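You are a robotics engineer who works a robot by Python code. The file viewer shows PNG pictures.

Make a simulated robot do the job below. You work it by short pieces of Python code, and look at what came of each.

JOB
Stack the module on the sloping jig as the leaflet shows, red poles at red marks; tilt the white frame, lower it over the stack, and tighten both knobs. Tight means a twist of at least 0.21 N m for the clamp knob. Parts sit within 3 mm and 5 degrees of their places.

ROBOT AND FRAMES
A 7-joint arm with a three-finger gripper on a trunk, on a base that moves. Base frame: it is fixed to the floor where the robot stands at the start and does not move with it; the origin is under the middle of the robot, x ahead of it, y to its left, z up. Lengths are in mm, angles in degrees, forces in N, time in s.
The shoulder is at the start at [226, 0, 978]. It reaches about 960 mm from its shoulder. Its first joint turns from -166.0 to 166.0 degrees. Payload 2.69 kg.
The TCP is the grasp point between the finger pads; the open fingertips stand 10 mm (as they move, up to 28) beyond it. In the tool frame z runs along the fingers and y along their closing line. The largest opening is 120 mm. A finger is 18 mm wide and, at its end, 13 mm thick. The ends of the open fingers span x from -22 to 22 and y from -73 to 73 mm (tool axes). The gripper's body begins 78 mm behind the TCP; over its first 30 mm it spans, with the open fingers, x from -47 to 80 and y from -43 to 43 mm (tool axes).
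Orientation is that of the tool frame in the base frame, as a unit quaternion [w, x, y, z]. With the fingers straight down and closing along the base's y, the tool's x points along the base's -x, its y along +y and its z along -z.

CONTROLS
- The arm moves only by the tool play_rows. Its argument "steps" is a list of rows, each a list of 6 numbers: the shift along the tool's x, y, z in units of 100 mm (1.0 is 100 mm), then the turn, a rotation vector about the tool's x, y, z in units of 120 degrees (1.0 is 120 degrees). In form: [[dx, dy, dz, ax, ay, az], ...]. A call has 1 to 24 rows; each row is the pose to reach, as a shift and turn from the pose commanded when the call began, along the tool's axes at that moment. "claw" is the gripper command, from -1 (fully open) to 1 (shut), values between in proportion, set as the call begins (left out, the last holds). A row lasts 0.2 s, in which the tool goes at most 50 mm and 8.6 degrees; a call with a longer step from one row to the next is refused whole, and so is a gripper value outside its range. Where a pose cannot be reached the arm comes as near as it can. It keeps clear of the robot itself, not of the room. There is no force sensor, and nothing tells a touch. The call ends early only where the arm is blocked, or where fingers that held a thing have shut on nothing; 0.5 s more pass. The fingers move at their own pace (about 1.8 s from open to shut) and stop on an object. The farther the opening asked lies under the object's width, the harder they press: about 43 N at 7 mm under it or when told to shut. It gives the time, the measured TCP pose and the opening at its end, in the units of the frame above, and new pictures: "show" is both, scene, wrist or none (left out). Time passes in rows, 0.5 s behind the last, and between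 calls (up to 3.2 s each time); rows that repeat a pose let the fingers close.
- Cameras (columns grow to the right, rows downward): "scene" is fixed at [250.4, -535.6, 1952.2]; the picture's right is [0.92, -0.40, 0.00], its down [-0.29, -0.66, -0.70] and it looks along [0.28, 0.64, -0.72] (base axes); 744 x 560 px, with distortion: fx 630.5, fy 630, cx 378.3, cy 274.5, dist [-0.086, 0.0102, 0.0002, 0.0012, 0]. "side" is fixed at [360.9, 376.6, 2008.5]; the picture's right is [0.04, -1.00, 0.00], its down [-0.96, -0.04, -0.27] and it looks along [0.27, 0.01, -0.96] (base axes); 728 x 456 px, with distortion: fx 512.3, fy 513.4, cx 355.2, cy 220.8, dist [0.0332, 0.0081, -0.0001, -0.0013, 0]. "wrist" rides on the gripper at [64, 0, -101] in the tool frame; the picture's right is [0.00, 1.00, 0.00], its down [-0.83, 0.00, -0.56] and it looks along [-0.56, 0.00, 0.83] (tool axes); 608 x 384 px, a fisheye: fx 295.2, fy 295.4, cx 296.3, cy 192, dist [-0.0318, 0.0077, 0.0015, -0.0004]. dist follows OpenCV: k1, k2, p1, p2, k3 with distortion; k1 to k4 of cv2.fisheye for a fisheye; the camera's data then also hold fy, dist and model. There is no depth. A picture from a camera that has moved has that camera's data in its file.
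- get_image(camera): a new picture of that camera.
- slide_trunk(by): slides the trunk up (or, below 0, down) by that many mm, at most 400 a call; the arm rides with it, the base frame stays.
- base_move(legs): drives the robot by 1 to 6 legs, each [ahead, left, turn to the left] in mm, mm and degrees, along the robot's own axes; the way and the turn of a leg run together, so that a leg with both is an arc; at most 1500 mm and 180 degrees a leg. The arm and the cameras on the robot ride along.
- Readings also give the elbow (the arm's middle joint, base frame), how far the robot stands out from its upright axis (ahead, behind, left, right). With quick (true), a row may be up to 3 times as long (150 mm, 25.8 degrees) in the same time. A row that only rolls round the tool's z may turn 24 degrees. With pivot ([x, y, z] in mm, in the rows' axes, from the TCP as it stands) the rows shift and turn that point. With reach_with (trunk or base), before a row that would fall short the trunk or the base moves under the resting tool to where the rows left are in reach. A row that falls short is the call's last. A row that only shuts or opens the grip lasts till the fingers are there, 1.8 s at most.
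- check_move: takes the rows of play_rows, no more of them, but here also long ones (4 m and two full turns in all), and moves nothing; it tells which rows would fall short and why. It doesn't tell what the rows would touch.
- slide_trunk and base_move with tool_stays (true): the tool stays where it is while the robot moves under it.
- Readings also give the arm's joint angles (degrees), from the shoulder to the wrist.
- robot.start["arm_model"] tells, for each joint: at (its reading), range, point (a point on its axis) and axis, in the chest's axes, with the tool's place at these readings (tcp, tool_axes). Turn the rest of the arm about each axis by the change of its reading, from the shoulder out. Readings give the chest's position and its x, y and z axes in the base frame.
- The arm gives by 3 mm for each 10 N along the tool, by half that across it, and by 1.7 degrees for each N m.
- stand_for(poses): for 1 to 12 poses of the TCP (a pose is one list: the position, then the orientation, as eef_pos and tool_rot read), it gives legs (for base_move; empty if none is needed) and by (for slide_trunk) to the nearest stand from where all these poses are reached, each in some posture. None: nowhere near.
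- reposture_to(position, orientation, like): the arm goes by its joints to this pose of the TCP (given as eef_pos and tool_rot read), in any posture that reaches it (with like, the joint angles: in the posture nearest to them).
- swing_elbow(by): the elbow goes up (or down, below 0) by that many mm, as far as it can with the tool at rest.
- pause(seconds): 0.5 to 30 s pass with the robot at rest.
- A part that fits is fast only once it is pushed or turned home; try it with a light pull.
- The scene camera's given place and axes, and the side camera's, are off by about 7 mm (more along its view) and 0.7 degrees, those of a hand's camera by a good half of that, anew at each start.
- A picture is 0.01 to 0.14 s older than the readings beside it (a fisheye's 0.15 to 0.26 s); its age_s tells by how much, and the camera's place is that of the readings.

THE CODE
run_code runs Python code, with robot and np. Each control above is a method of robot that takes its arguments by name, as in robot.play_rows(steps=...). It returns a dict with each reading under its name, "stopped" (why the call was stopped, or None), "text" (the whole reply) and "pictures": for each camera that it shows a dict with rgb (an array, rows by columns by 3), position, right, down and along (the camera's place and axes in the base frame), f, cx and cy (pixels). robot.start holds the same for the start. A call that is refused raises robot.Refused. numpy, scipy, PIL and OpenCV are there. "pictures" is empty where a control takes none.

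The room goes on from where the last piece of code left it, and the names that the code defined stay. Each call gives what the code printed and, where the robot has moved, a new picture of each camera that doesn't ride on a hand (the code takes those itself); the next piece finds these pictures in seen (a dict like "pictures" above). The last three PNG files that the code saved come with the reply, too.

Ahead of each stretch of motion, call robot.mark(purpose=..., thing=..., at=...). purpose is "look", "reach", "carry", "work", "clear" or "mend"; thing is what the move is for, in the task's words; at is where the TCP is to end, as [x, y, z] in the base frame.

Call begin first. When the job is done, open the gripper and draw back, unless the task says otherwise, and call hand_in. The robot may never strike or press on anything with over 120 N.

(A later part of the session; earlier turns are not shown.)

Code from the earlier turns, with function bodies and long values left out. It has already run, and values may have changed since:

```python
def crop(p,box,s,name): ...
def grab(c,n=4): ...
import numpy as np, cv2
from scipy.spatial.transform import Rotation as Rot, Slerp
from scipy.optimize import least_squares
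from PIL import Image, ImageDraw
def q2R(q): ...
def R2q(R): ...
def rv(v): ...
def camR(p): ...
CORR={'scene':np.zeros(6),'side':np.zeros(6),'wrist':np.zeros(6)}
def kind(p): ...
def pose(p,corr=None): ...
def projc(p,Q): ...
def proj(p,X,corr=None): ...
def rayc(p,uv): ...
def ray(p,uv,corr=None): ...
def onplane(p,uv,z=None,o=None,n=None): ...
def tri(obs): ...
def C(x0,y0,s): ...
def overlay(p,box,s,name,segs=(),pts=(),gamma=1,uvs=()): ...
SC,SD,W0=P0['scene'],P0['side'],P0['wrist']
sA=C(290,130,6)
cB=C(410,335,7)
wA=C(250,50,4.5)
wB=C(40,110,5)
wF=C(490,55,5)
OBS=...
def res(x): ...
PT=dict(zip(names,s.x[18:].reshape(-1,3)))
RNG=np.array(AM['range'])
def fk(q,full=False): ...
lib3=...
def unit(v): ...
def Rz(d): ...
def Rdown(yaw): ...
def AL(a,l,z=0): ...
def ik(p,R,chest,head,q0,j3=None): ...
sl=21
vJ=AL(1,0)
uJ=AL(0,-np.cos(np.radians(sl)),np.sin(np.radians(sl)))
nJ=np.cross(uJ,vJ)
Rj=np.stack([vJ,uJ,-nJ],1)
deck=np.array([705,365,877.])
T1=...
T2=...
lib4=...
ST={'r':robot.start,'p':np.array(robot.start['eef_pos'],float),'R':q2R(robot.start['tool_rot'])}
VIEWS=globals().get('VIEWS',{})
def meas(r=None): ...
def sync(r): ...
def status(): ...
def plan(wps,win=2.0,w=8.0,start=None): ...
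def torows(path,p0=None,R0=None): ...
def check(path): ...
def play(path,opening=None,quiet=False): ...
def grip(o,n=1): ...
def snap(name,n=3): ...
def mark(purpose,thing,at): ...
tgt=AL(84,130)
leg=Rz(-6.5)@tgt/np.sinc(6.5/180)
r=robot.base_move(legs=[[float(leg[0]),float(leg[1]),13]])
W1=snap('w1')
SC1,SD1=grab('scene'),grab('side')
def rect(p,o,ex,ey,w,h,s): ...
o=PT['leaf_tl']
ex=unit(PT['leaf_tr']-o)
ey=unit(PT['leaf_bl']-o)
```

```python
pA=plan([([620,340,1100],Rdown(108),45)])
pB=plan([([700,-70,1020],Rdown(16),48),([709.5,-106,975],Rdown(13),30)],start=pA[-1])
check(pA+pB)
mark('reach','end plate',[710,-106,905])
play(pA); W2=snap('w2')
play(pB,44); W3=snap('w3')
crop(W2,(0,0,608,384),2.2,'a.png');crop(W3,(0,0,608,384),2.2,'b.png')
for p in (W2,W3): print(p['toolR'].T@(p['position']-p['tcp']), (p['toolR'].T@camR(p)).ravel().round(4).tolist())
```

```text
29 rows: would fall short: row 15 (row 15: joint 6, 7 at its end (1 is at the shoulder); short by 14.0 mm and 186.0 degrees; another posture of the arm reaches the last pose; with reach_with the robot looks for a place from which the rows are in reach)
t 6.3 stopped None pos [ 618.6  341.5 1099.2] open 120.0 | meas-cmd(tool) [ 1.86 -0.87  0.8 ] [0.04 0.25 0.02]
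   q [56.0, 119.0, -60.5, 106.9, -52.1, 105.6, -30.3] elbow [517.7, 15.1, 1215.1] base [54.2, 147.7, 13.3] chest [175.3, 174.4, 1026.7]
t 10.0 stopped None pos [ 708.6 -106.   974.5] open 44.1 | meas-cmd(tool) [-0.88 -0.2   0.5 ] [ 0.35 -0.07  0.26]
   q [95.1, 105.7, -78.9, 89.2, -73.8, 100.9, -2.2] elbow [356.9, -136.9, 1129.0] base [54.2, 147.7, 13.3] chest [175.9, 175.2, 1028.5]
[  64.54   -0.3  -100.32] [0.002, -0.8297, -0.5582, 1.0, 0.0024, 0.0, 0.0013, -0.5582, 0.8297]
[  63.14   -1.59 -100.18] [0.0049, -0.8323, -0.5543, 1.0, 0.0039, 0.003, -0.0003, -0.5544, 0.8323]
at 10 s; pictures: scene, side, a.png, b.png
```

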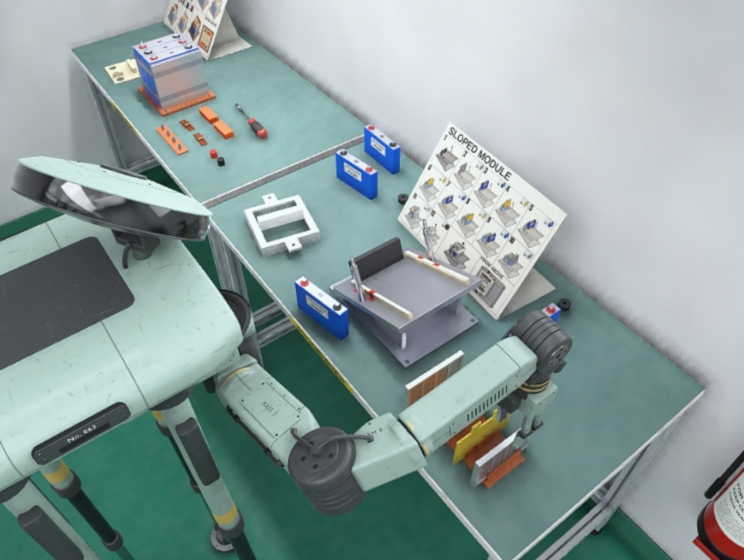

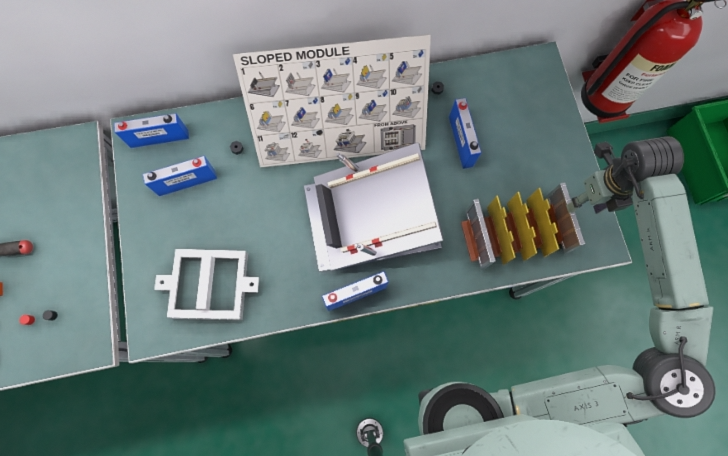

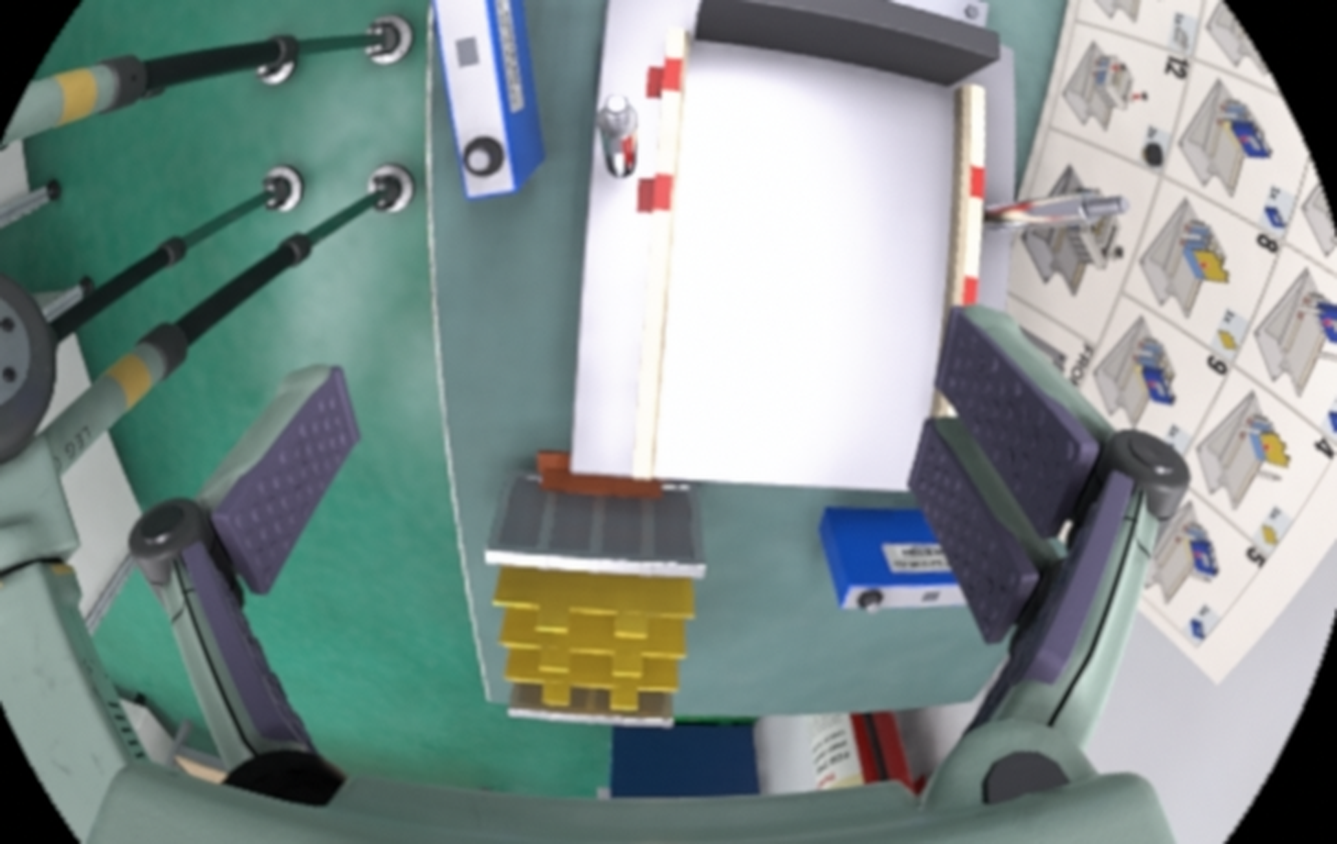

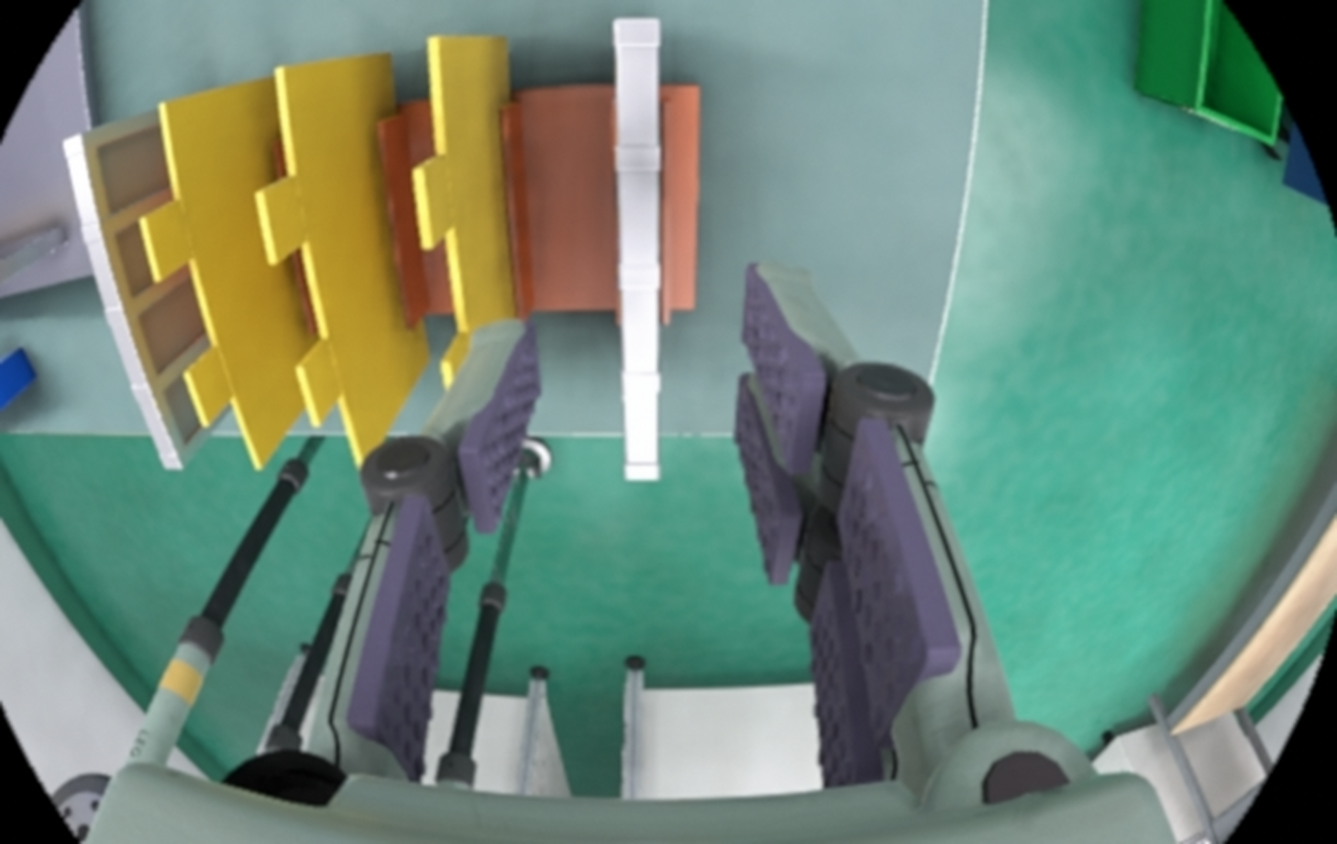

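```python
def torows(path,p0=None,R0=None):
    if p0 is None: p0,R0=ST['p'],ST['R']
    out=[];prev=np.zeros(3)
    for p,R in path:
        v=np.degrees(Rot.from_matrix(R0.T@R).as_rotvec()); n=np.linalg.norm(v)
        if n>90 and np.linalg.norm(v-360*v/n-prev)<np.linalg.norm(v-prev): v=v-360*v/n
        prev=v; out.append([float(x) for x in np.r_[R0.T@(p-p0)/100,v/120]])
    return out
W1['cmd']=(W1['tcp'],W1['toolR']);W2['cmd']=pA[-1];W3['cmd']=pB[-1]
def snap(name,n=3):
    p=grab('wrist',n); p['tcp'],p['toolR']=meas(); p['opening']=ST['r']['opening']; p['cmd']=(ST['p'].copy(),ST['R'].copy()); p['q']=ST['r']['joint angles']; VIEWS[name]=p; return p
SC2,SD2=grab('scene'),grab('side')
for i in range(3):
    r=robot.get_image(camera='wrist'); print(r['text'].replace('\n','; '),r['pictures']['wrist']['position'])
crop(W2,(190,0,400,235),5,'a.png');crop(W2,(390,0,608,200),6,'b.png');crop(W3,(20,0,330,230),4.3,'c.png')
```

```text
taken [ 770.1  -91.1 1074.6]
taken [ 770.1  -91.1 1074.6]
taken [ 770.1  -91.1 1074.6]
at 10 s; pictures: a.png, b.png, c.png
```

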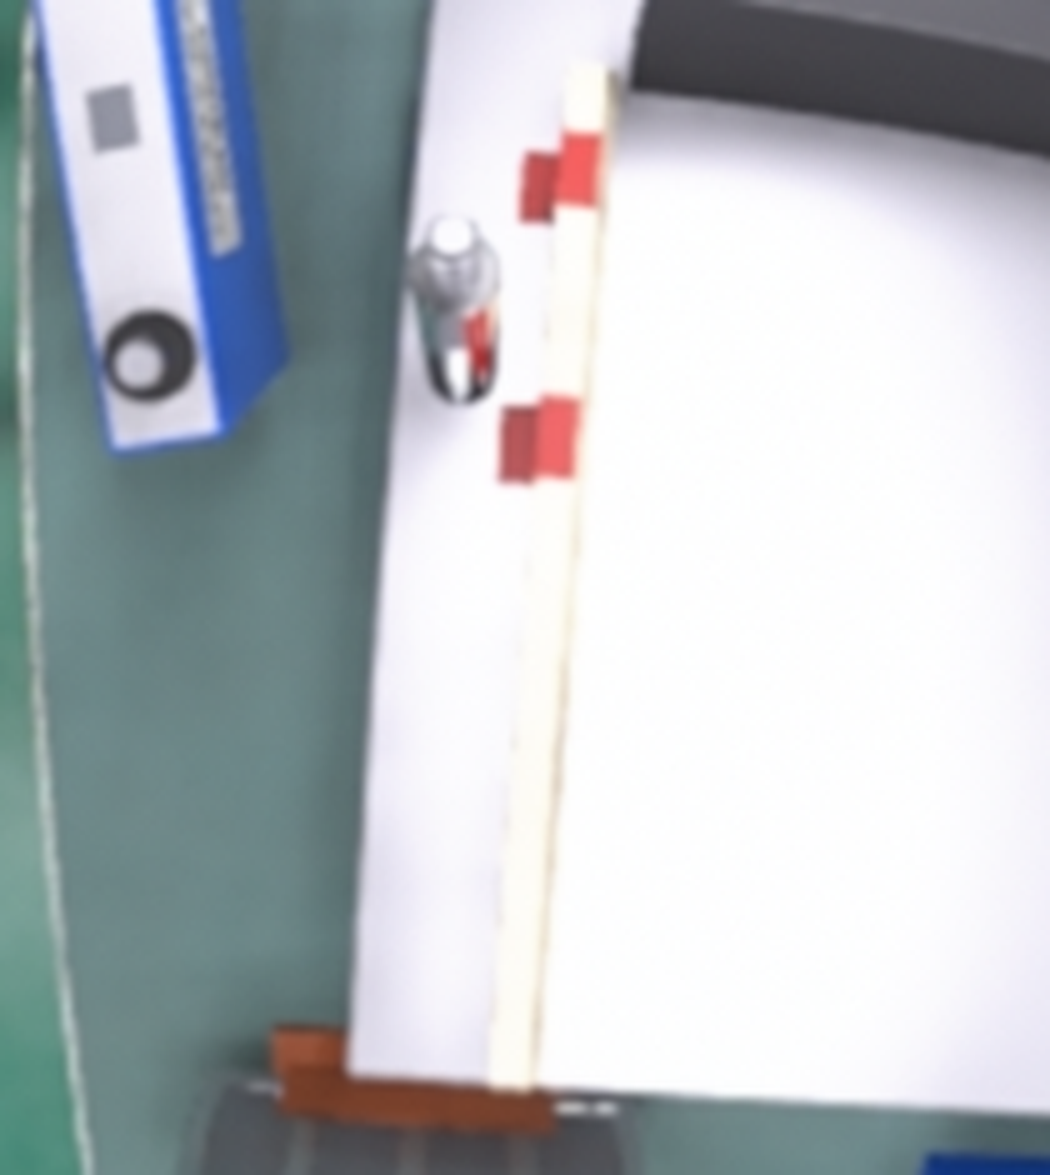

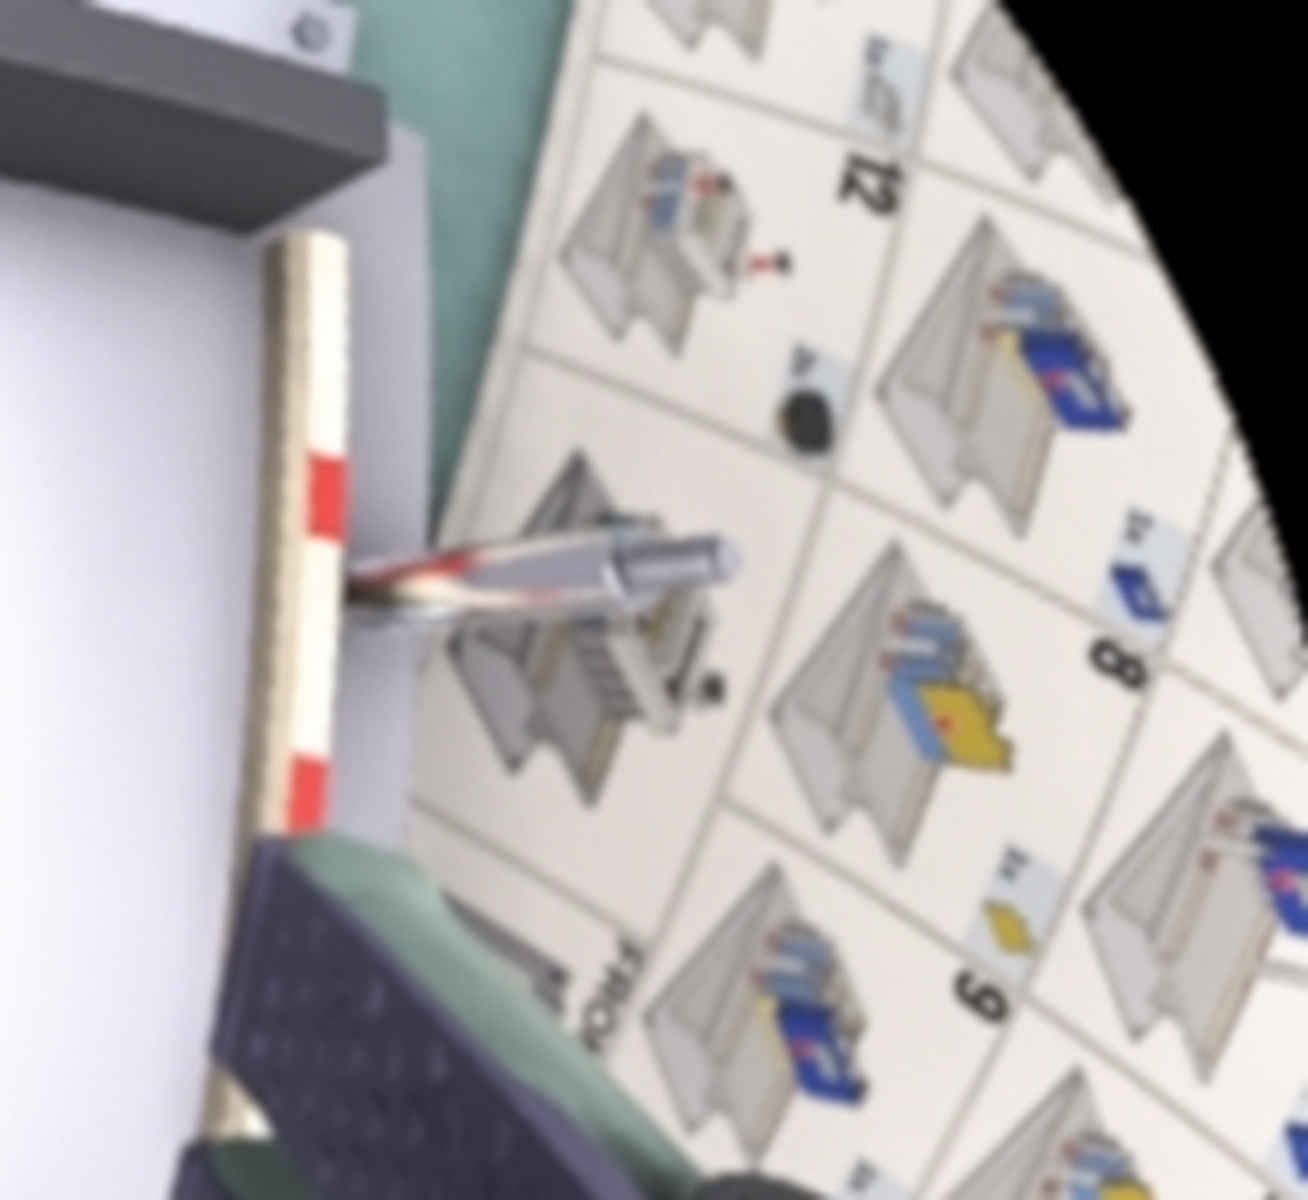

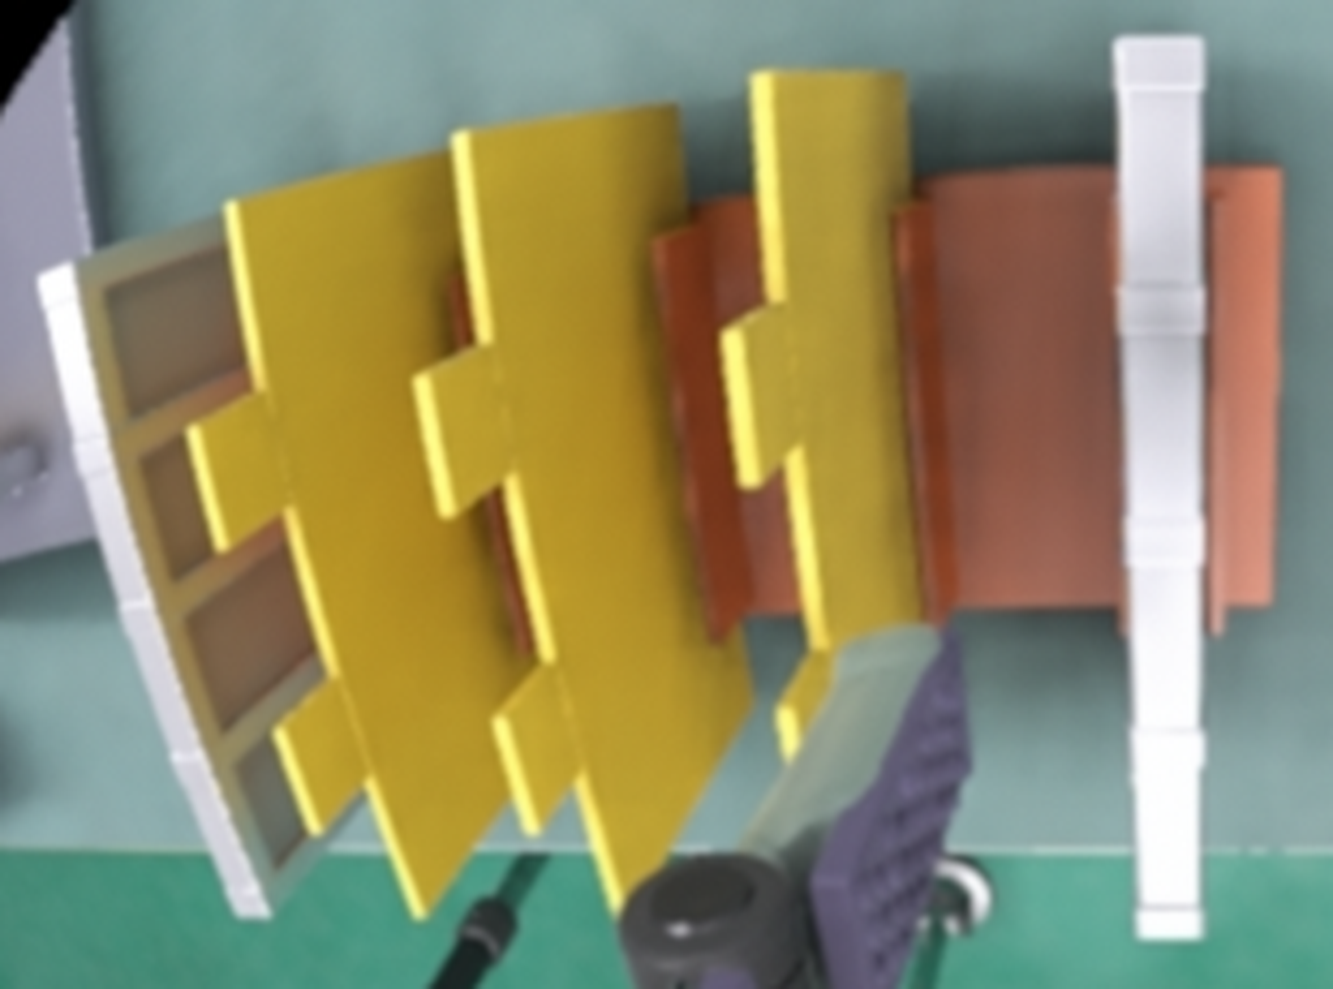

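```python
crop(W2,(210,195,450,345),5.5,'a.png');crop(W1,(150,40,500,190),3.9,'b.png');crop(SC2,(320,205,490,375),7,'c.png')
```

```text
at 10 s; pictures: a.png, b.png, c.png
```

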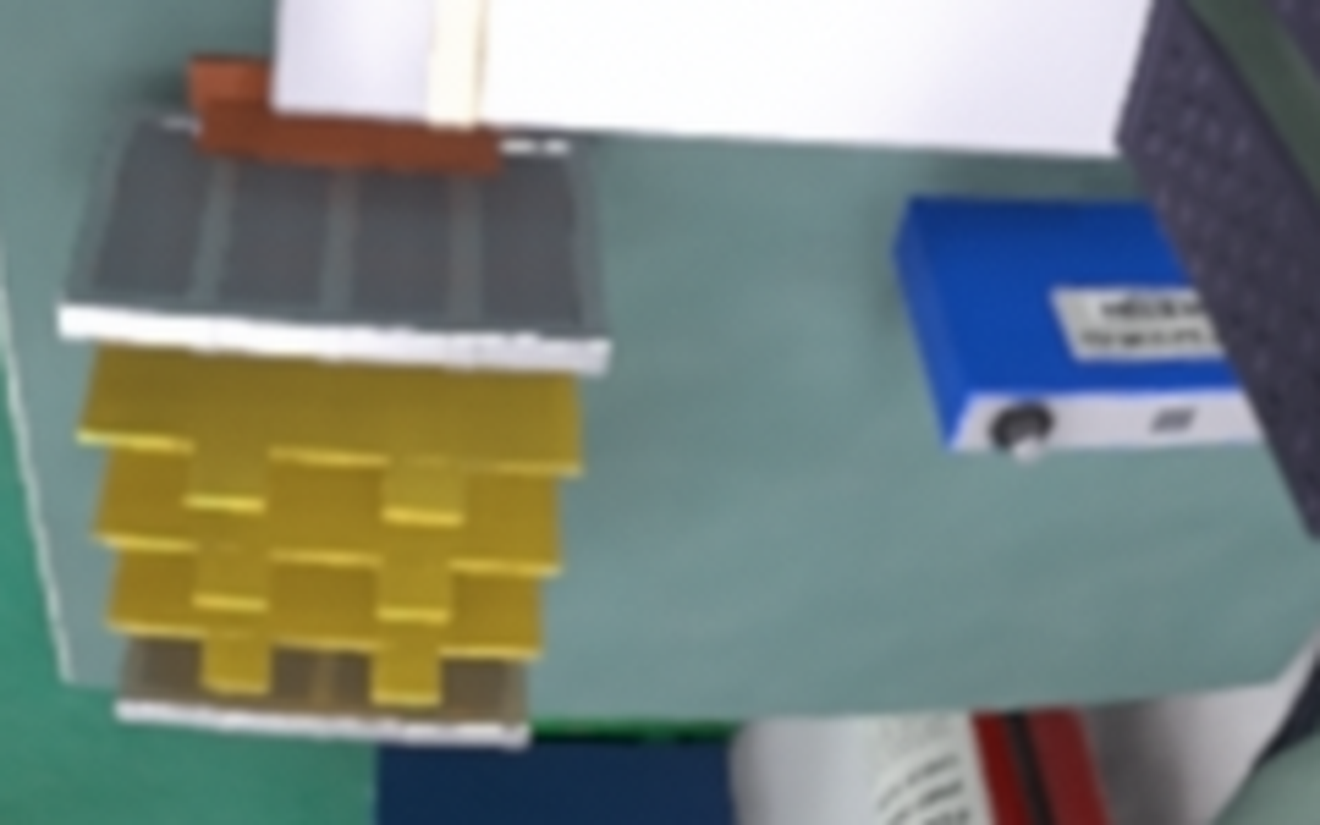

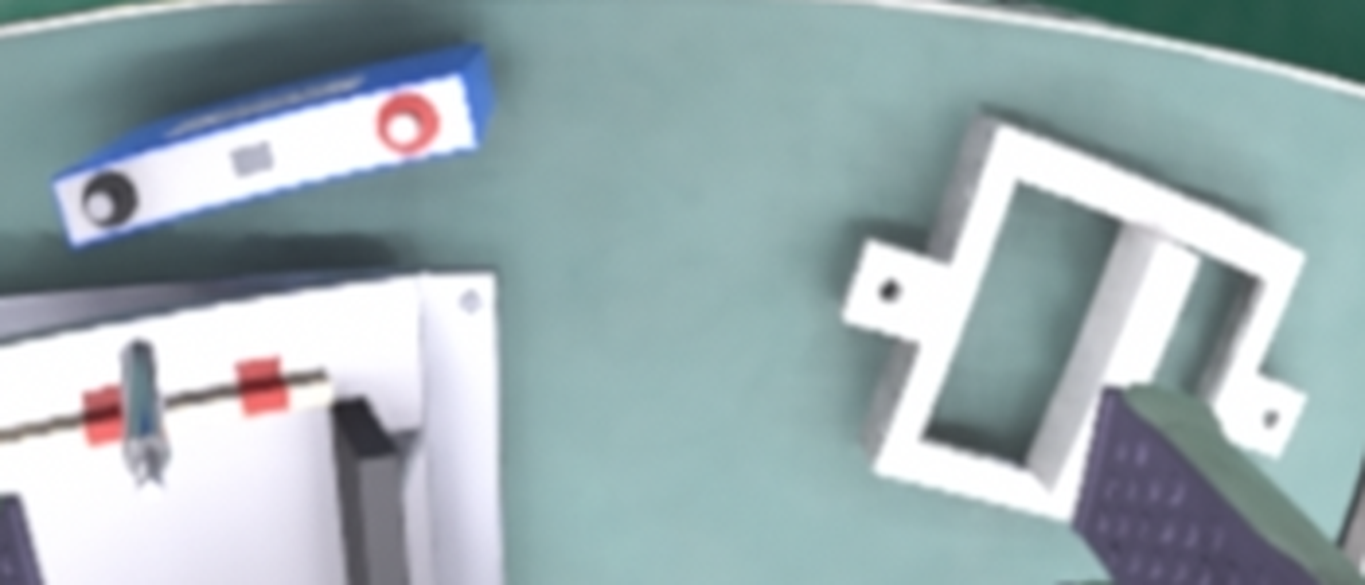

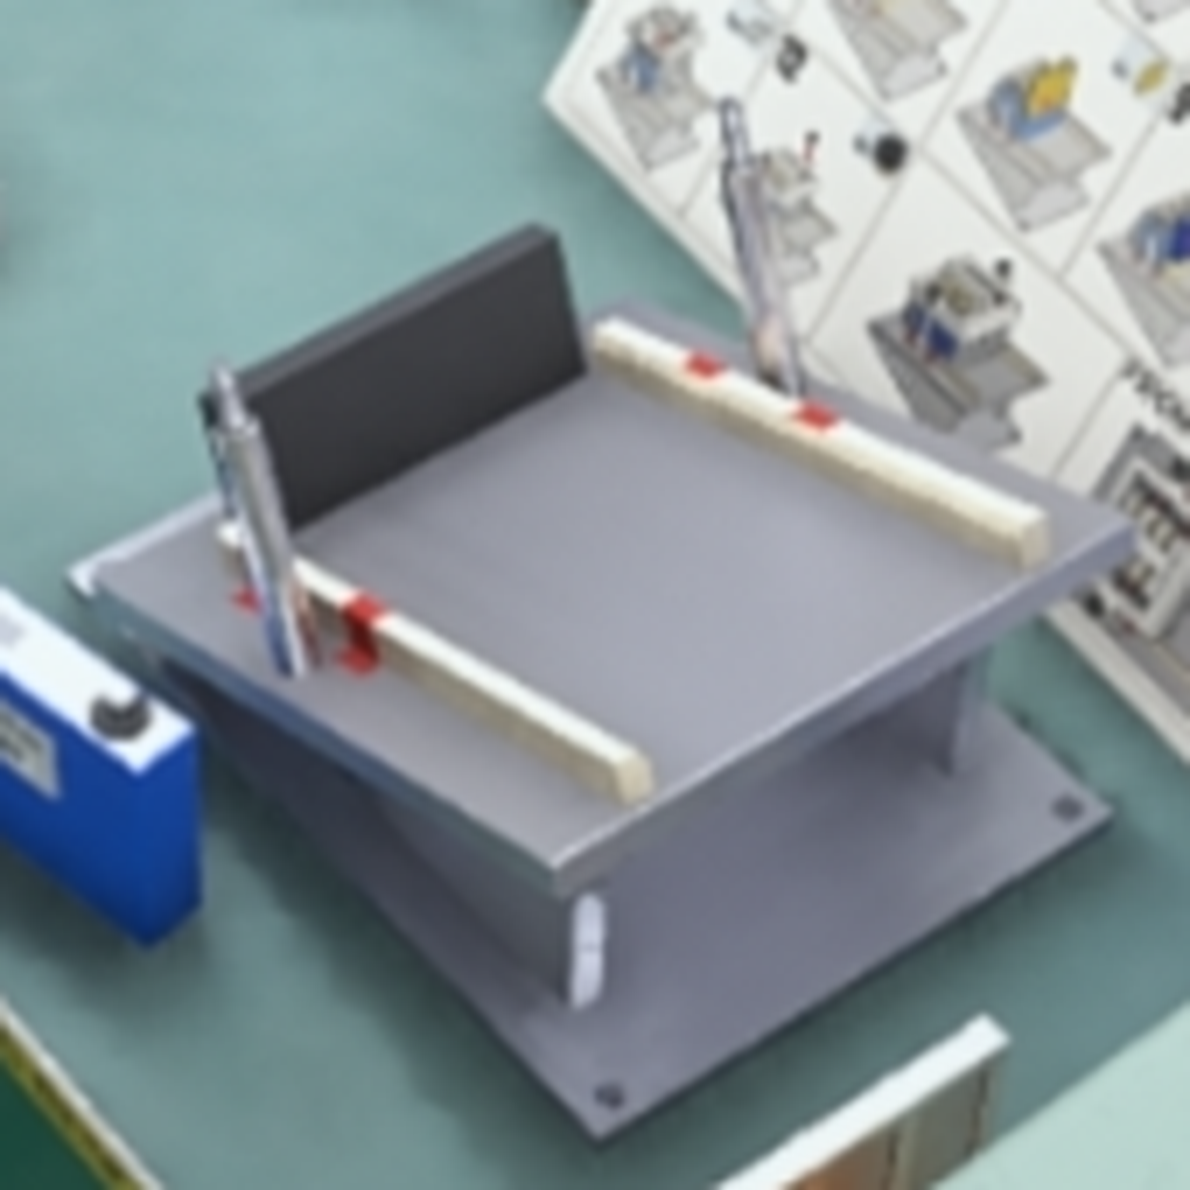

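```python
w1A=C(75,95,6); w1B=C(150,40,3.9); w2A=C(190,0,5); w2B=C(390,0,6); w2C=C(210,195,5.5); w3A=C(20,0,4.3); cJ=C(320,205,7); F22=C(0,0,2.2)
def add(n,p,uv): OBS.setdefault(n,[]).append((p,uv))
OBS['C_t4']=OBS['C_t4'][:2]; add('C_t3',W0,wF(214,1143))
for n,uv in {'A_t1':(465,72),'A_t2':(478,148),'A_t3':(72,248),'A_t4':(52,182),'F_nr':(997,124),'F_nl':(1305,256),'F_fr':(873,470),'F_hr':(890,290),'F_hl':(1270,417)}.items(): add(n,W1,w1B(*uv))
for n,uv in {'base_nl':(1212,90),'base_nr':(242,150),'scr_nl':(1174,133),'scr_nr':(272,185),'scr_fl':(1195,716),'base_fl':(1225,748),'deck_nh':(62,297),'deck_nl':(1100,92),'deck_fl':(1137,815),'mk_n1':(858,288),'mk_f2':(835,831),'mk_f4':(635,873),'postf_tip':(850,1130),'postn_tip':(683,418),'stop_tnf':(1002,375),'stop_tnb':(1061,369),'stop_bn':(961,287),'mkd_n1':(847,237)}.items(): add(n,W1,w1A(*uv))
add('knobL',W1,F22(766,586)); add('leaf_bl',W1,F22(721,535))
for n,uv in {'A_t4':(113,452),'A_t3':(223,435),'A_b3':(290,358),'mk_n1':(579,170),'mk_n3':(557,437),'deck_nh':(347,1075),'stop_bn':(631,90),'postn_tip':(454,236)}.items(): add(n,W2,w2A(*uv))
for n,uv in {'scr_fl':(311,32),'stop_bf':(245,236),'stop_tff':(388,158),'stop_tfb':(385,91),'deck_fl':(425,135),'mk_f2':(327,497),'mk_f4':(308,795),'postf_tip':(724,558),'base_fl':(357,8)}.items(): add(n,W2,w2B(*uv))
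add('leaf_tr',W2,F22(1217,684))
for n,uv in {'E1_nl':(60,305),'E1_nr':(60,334),'E1_fl':(610,343),'E1_fr':(606,373),'Y1_n':(78,436),'Y1_f':(582,470),'Y2_n':(95,538),'Y2_f':(561,571),'Y3_n':(108,625),'Y3_f':(541,655),'E2_nl':(117,702),'E2_nr':(117,717),'E2_fl':(530,728),'E2_fr':(528,744),'D_t1':(970,393),'D_t2':(946,449),'D_b1':(910,198)}.items(): add(n,W2,w2C(*uv))
for n,uv in {'E1_fl':(39,278),'E1_fr':(73,263),'E1_nl':(238,915),'E1_nr':(271,917),'Y1_f':(231,202),'Y1_n':(421,918),'Y2_f':(460,131),'Y3_f':(762,72),'E2_fl':(1116,37),'E2_fr':(1203,37),'E2_nl':(1137,938),'E2_nr':(1203,938),'Y2_nb':(752,700),'Y2_fb':(675,102),'Y3_fb':(901,72),'Y2_tab1':(422,378),'Y2_tab2':(449,517),'Y2_tab3':(500,717),'Y2_tab4':(532,834)}.items(): add(n,W3,w3A(*uv))
for n,uv in {'Y2_tab1':(447,615),'Y2_tab2':(378,612),'Y2_tab3':(267,605),'Y2_tab4':(195,600)}.items(): add(n,W2,w2C(*uv))
for n,uv in {'Y2_tab1':(520,371),'Y2_tab2':(463,410),'Y2_tab3':(370,477),'Y2_tab4':(310,517)}.items(): add(n,SC,cB(*uv))
for n,uv in {'E1_nl':(716,228),'E1_nr':(675,234),'D_t1':(977,884),'D_t2':(918,890),'D_b1':(1010,708)}.items(): add(n,W0,wB(*uv))
for n,uv in {'deck_nh':(556,865),'stop_bf':(587,372),'stop_tff':(556,235),'stop_tfb':(533,222),'postn_tip':(222,372),'mk_n3':(367,607),'base_nr':(598,1134),'scr_nr':(609,1094),'scr_fr':(1068,806),'base_fr':(1114,811)}.items(): add(n,SC,cJ(*uv))
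for n,uv in {'scr_fl':(110,354),'base_fl':(85,332),'stop_tff':(190,325),'stop_tfb':(155,333),'stop_tnf':(255,684),'stop_tnb':(221,690),'stop_bn':(313,703),'stop_bf':(246,357),'mkd_n1':(383,732)}.items(): add(n,SD,sA(*uv))
add('mkd_n1',W0,wA(732,480))
lib5=r'''
HN_R=np.array([[0,1,0],[-0.8312,0,-0.556],[-0.556,0,0.8312]]).T; U_,_,V_=np.linalg.svd(HN_R); HN_R=U_@V_; HN_t=np.array([64.3,0,-101.])
CAL=globals().get('CAL',{'he':np.zeros(6)})
def given_he():
    vs=list(VIEWS.values())
    return Rot.from_matrix([p['toolR'].T@camR(p) for p in vs]).mean().as_matrix(), np.mean([p['toolR'].T@(p['position']-p['tcp']) for p in vs],0)
def fused(p,G=None):
    GR,Gt=G or given_he()
    R2=camR(p)@GR.T; R=Rot.from_matrix([R2,p['toolR']]).mean().as_matrix()
    return 0.5*(p['tcp']+p['position']-R@Gt),R
def toolpose(p,d=None):
    if 'fused' not in p: p['fused']=fused(p)
    t,R=p['fused']; d=p.get('d',np.zeros(6)) if d is None else d
    return t+d[:3],rv(d[3:])@R
def he(h=None):
    h=CAL['he'] if h is None else h
    return rv(h[3:])@HN_R,HN_t+h[:3]
def pose(p,corr=None,d=None,h=None):
    if p['model']=='fisheye':
        t,R=toolpose(p,d); HR,Ht=he(h); return R@HR,t+R@Ht
    c=(corr or CORR)[kind(p)]
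    if '_R' not in p: p['_R']=camR(p)
    R=p['_R']
    return R@rv(c[3:]), np.array(p['position'])+R@c[:3]
def toolray(p,uv):
    HR,Ht=he(); return Ht,rayc(p,uv)@HR.T
def toolplane(p,uv,axis,val):
    t,d=toolray(p,uv); return np.squeeze(t+d*((val-t[axis])/d[:,axis])[:,None])
def BA(verbose=True,extra=None):
    G=given_he()
    for p in VIEWS.values(): p['fused']=fused(p,G)
    names=[n for n in OBS if len(OBS[n])>1]; groups={}
    for i,n in enumerate(names):
        for p,uv in OBS[n]:
            g=groups.setdefault(id(p),[p,[],[]]); g[1].append(i); g[2].append(uv)
    gs=list(groups.values()); ws=[g[0] for g in gs if g[0]['model']=='fisheye']; wi={id(p):k for k,p in enumerate(ws)}; n0=18+6*len(ws)
    def res(x):
        corr={'scene':x[:6],'side':x[6:12]}; h=x[12:18]; D=x[18:n0].reshape(-1,6); X=x[n0:].reshape(-1,3); r=[]
        for p,ii,uv in gs:
            R,t=pose(p,corr,D[wi[id(p)]] if id(p) in wi else None,h)
            e=((projc(p,(X[ii]-t)@R)-uv)/0.35).ravel()
            r.append(np.sign(e)*np.sqrt(2*2.25*(np.sqrt(1+e*e/2.25)-1)))
        r+=[x[:6]/[4,4,6,.4,.4,.4],x[6:12]/[4,4,6,.4,.4,.4],h/[2.2,2.2,2.5,.25,.25,.25],(D/[.55,.55,.55,.09,.09,.09]).ravel()]
        if extra: r.append(extra(dict(zip(names,X)),h))
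        return np.concatenate(r)
    x0=np.r_[CORR['scene'],CORR['side'],CAL['he'],np.concatenate([p.get('d',np.zeros(6)) for p in ws]),np.array([PT[n] if n in PT else tri(OBS[n]) for n in names]).ravel()]
    s=least_squares(res,x0,method='lm'); x=s.x
    CORR.update(scene=x[:6],side=x[6:12]); CAL['he']=x[12:18]
    for p,d in zip(ws,x[18:n0].reshape(-1,6)): p['d']=d
    PT.update(zip(names,x[n0:].reshape(-1,3)))
    sd=np.sqrt(np.diag(np.linalg.inv(s.jac.T@s.jac)))
    print('rms',np.sqrt(np.mean(s.fun**2)));print(x[:n0].reshape(-1,6));print('he sd',sd[12:18])
    if verbose:
        for n in names: print(n,PT[n],[round(float(np.linalg.norm(proj(p,PT[n])[0]-uv)),1) for p,uv in OBS[n]])
'''
exec(lib5)
BA()
print(toolplane(W0,[wB(578,290),wB(622,447),wB(312,632),wB(408,795)],1,-60))
print(toolplane(W0,[wA(825,402),wA(785,580),wA(768,635),wA(733,768)],1,60))
crop(W2,(50,150,180,290),8,'a.png');crop(W2,(400,130,550,300),7,'b.png');crop(W3,(150,105,450,320),4.4,'c.png')
```

```text
rms 0.5735590780886077
[[ 1.35 -6.48  5.12 -0.78  0.37 -0.02]
 [-1.39 -1.11 -6.79  0.02  0.15  0.13]
 [ 1.9   2.58  2.37 -0.25  0.17  0.06]
 [-0.34  0.    0.2  -0.01  0.05  0.04]
 [-0.28  0.09  0.37  0.02 -0.07  0.03]
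 [ 0.46 -0.51 -0.5   0.03 -0.04 -0.08]
 [ 0.09  0.3  -0.19  0.02 -0.02  0.  ]]
he sd [0.66 0.66 2.16 0.08 0.08 0.11]
A_t1 [478.7  444.84 889.65] [0.5, 0.3, 0.1, 0.3]
A_t2 [501.68 454.33 889.86] [0.5, 0.1, 0.2, 0.6]
A_t3 [560.69 319.65 890.59] [0.3, 0.1, 0.4, 0.2, 0.2]
A_t4 [537.7  309.81 890.49] [0.3, 0.2, 0.2, 0.0, 0.0]
A_b1 [478.15 442.72 802.77] [0.3, 0.2, 0.2]
A_b4 [536.3  308.98 803.89] [0.0, 0.0]
base_nl [569.87 469.92 808.13] [0.1, 0.1, 0.1, 0.1]
base_nr [636.33 177.63 810.08] [0.4, 0.4, 0.2, 0.4]
scr_nl [583.53 462.94 809.41] [0.4, 0.3, 0.2]
scr_nr [645.53 189.91 811.67] [0.9, 0.2, 0.1, 0.3]
deck_nh [625.05 195.43 931.58] [0.5, 0.1, 0.1, 0.3, 0.6]
deck_nl [569.74 442.09 830.51] [0.4, 0.1, 0.3]
deck_fh [853.5  250.25 930.11] [0.9, 0.4, 0.1]
deck_fl [797.78 493.22 834.43] [0.7, 0.9, 0.3, 0.4]
mk_n1 [615.42 394.96 873.87] [0.3, 0.4, 0.1, 0.5]
mk_n3 [628.33 340.09 896.63] [0.3, 0.4, 0.1, 0.0]
mk_f2 [781.77 404.73 885.46] [0.0, 0.1, 0.1, 0.1, 0.1]
mk_f4 [794.66 349.87 906.87] [0.4, 0.2, 0.2, 0.3, 1.0]
postf_tip [795.92 428.74 981.62] [0.9, 0.7, 0.6, 0.5, 0.3]
postn_base [604.62 343.01 874.25] [0.1, 0.0]
knobR [1062.03  184.94  819.73] [0.4, 0.6, 0.4]
knobL [876.74 694.81 818.4 ] [0.2, 0.2, 0.2]
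C_t1 [871.63 963.65 889.69] [0.1, 0.1, 0.1]
C_t4 [904.49 823.58 885.66] [0.2, 0.2]
C_t3 [926.41 826.24 890.87] [0.1, 0.3, 0.2]
C_b4 [901.83 820.1  803.36] [0.1, 0.1]
C_b1 [870.34 963.44 802.61] [0.1, 0.2]
B_t4 [796.93 739.72 890.39] [0.2, 0.2, 0.3]
B_t3 [819.94 747.35 891.12] [0.1, 0.2, 0.1]
B_b4 [796.65 737.67 803.41] [0.1, 0.1]
B_t1 [745.52 875.77 889.8 ] [0.3, 0.3]
B_b1 [746.   875.43 800.83] [0.3, 0.3]
F_nl [450.07 806.35 831.74] [0.2, 0.4, 0.3, 0.4]
F_nr [450.89 642.22 831.03] [0.2, 0.5, 0.3, 0.1]
F_fl [607.35 807.83 831.7 ] [0.2, 0.1, 0.1]
F_fr [608.06 643.01 833.1 ] [0.3, 0.4, 0.2]
F_hl [528.33 827.73 832.56] [0.0, 0.4, 0.3, 0.3]
F_hr [529.99 622.4  831.51] [0.2, 0.0, 0.1]
E1_fl [731.65 117.88 896.63] [0.6, 0.4, 0.3, 0.2, 0.2]
E1_fr [734.24 106.82 896.37] [0.4, 0.3, 0.5, 0.4, 0.2]
Y1_f [744.2   63.63 894.83] [0.2, 0.2, 0.5, 0.2, 0.1]
Y2_f [755.59  14.54 895.1 ] [0.1, 0.2, 0.1, 0.2, 0.2]
Y3_f [766.61 -34.33 894.88] [0.1, 0.2, 0.0, 0.4, 0.1]
Y3_n [623.45 -67.02 894.88] [0.3, 0.0, 0.3]
Y2_n [612.64 -18.51 894.61] [0.1, 0.0, 0.1]
Y3_nb [624.43 -67.81 804.55] [0.2, 0.1]
Y2_nb [612.72 -18.4  805.47] [0.3, 0.2, 0.3]
E2_fl [778.36 -82.25 895.57] [0.3, 0.3, 0.2, 0.1]
E2_fr [780.74 -93.46 896.16] [0.3, 0.1, 0.5, 0.1]
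E2_nl [ 634.19 -115.18  896.78] [0.5, 0.3, 0.1, 0.2]
E2_nr [ 636.57 -126.46  896.69] [0.7, 0.3, 0.5, 0.2]
rack_fl [707.04 127.44 798.79] [0.3, 0.2]
leaf_tl [ 978.95  655.47 1063.75] [0.3, 0.3]
leaf_tr [1041.89  239.   1064.64] [0.1, 0.0, 0.1]
leaf_bl [829.59 632.36 804.38] [0.1, 0.3, 0.3]
leaf_br [891.87 216.97 805.96] [0.1, 0.1, 0.0]
scr_fl [774.9  507.13 808.9 ] [0.4, 0.2, 0.2]
base_fl [782.09 518.1  812.78] [0.1, 0.1, 0.2]
postn_tip [597.21 382.55 977.56] [0.2, 0.2, 0.3]
stop_tnf [615.12 436.06 904.15] [0.0, 0.1]
stop_tnb [613.71 448.85 898.43] [0.0, 0.1]
stop_bn [622.03 416.46 847.98] [0.5, 0.2, 0.3]
mkd_n1 [608.47 388.03 859.8 ] [0.3, 0.3, 0.2]
stop_bf [759.56 448.03 851.25] [0.3, 0.1, 0.6]
stop_tff [755.66 468.29 902.82] [0.3, 0.4, 0.3]
stop_tfb [752.94 481.18 898.08] [0.0, 0.2, 0.1]
E1_nl [588.29  85.38 896.63] [0.1, 0.2, 0.3]
E1_nr [590.08  74.15 896.4 ] [0.2, 0.4, 0.3]
Y1_n [600.83  30.65 895.1 ] [0.0, 0.0]
D_t1 [846.01 118.87 889.56] [0.2, 0.3]
D_t2 [849.36  96.81 891.72] [0.0, 0.0]
D_b1 [845.26 119.48 801.59] [0.0, 0.1]
Y2_tab1 [721.19   7.17 914.4 ] [0.1, 0.4, 0.1]
Y2_tab2 [700.12   2.24 914.76] [0.0, 0.1, 0.1]
Y2_tab3 [666.95  -5.57 914.7 ] [0.1, 0.3, 0.3]
Y2_tab4 [645.61 -10.3  915.3 ] [0.1, 0.2, 0.3]
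[[  8.86 -60.     7.73]
 [ -8.36 -60.     7.99]
 [ 10.78 -60.   -40.48]
 [ -5.84 -60.   -39.36]]
[[ 22.63  60.     6.67]
 [  3.29  60.     6.65]
 [ -3.68  60.     7.31]
 [-20.84  60.     6.99]]
at 10 s; pictures: a.png, b.png, c.png
```

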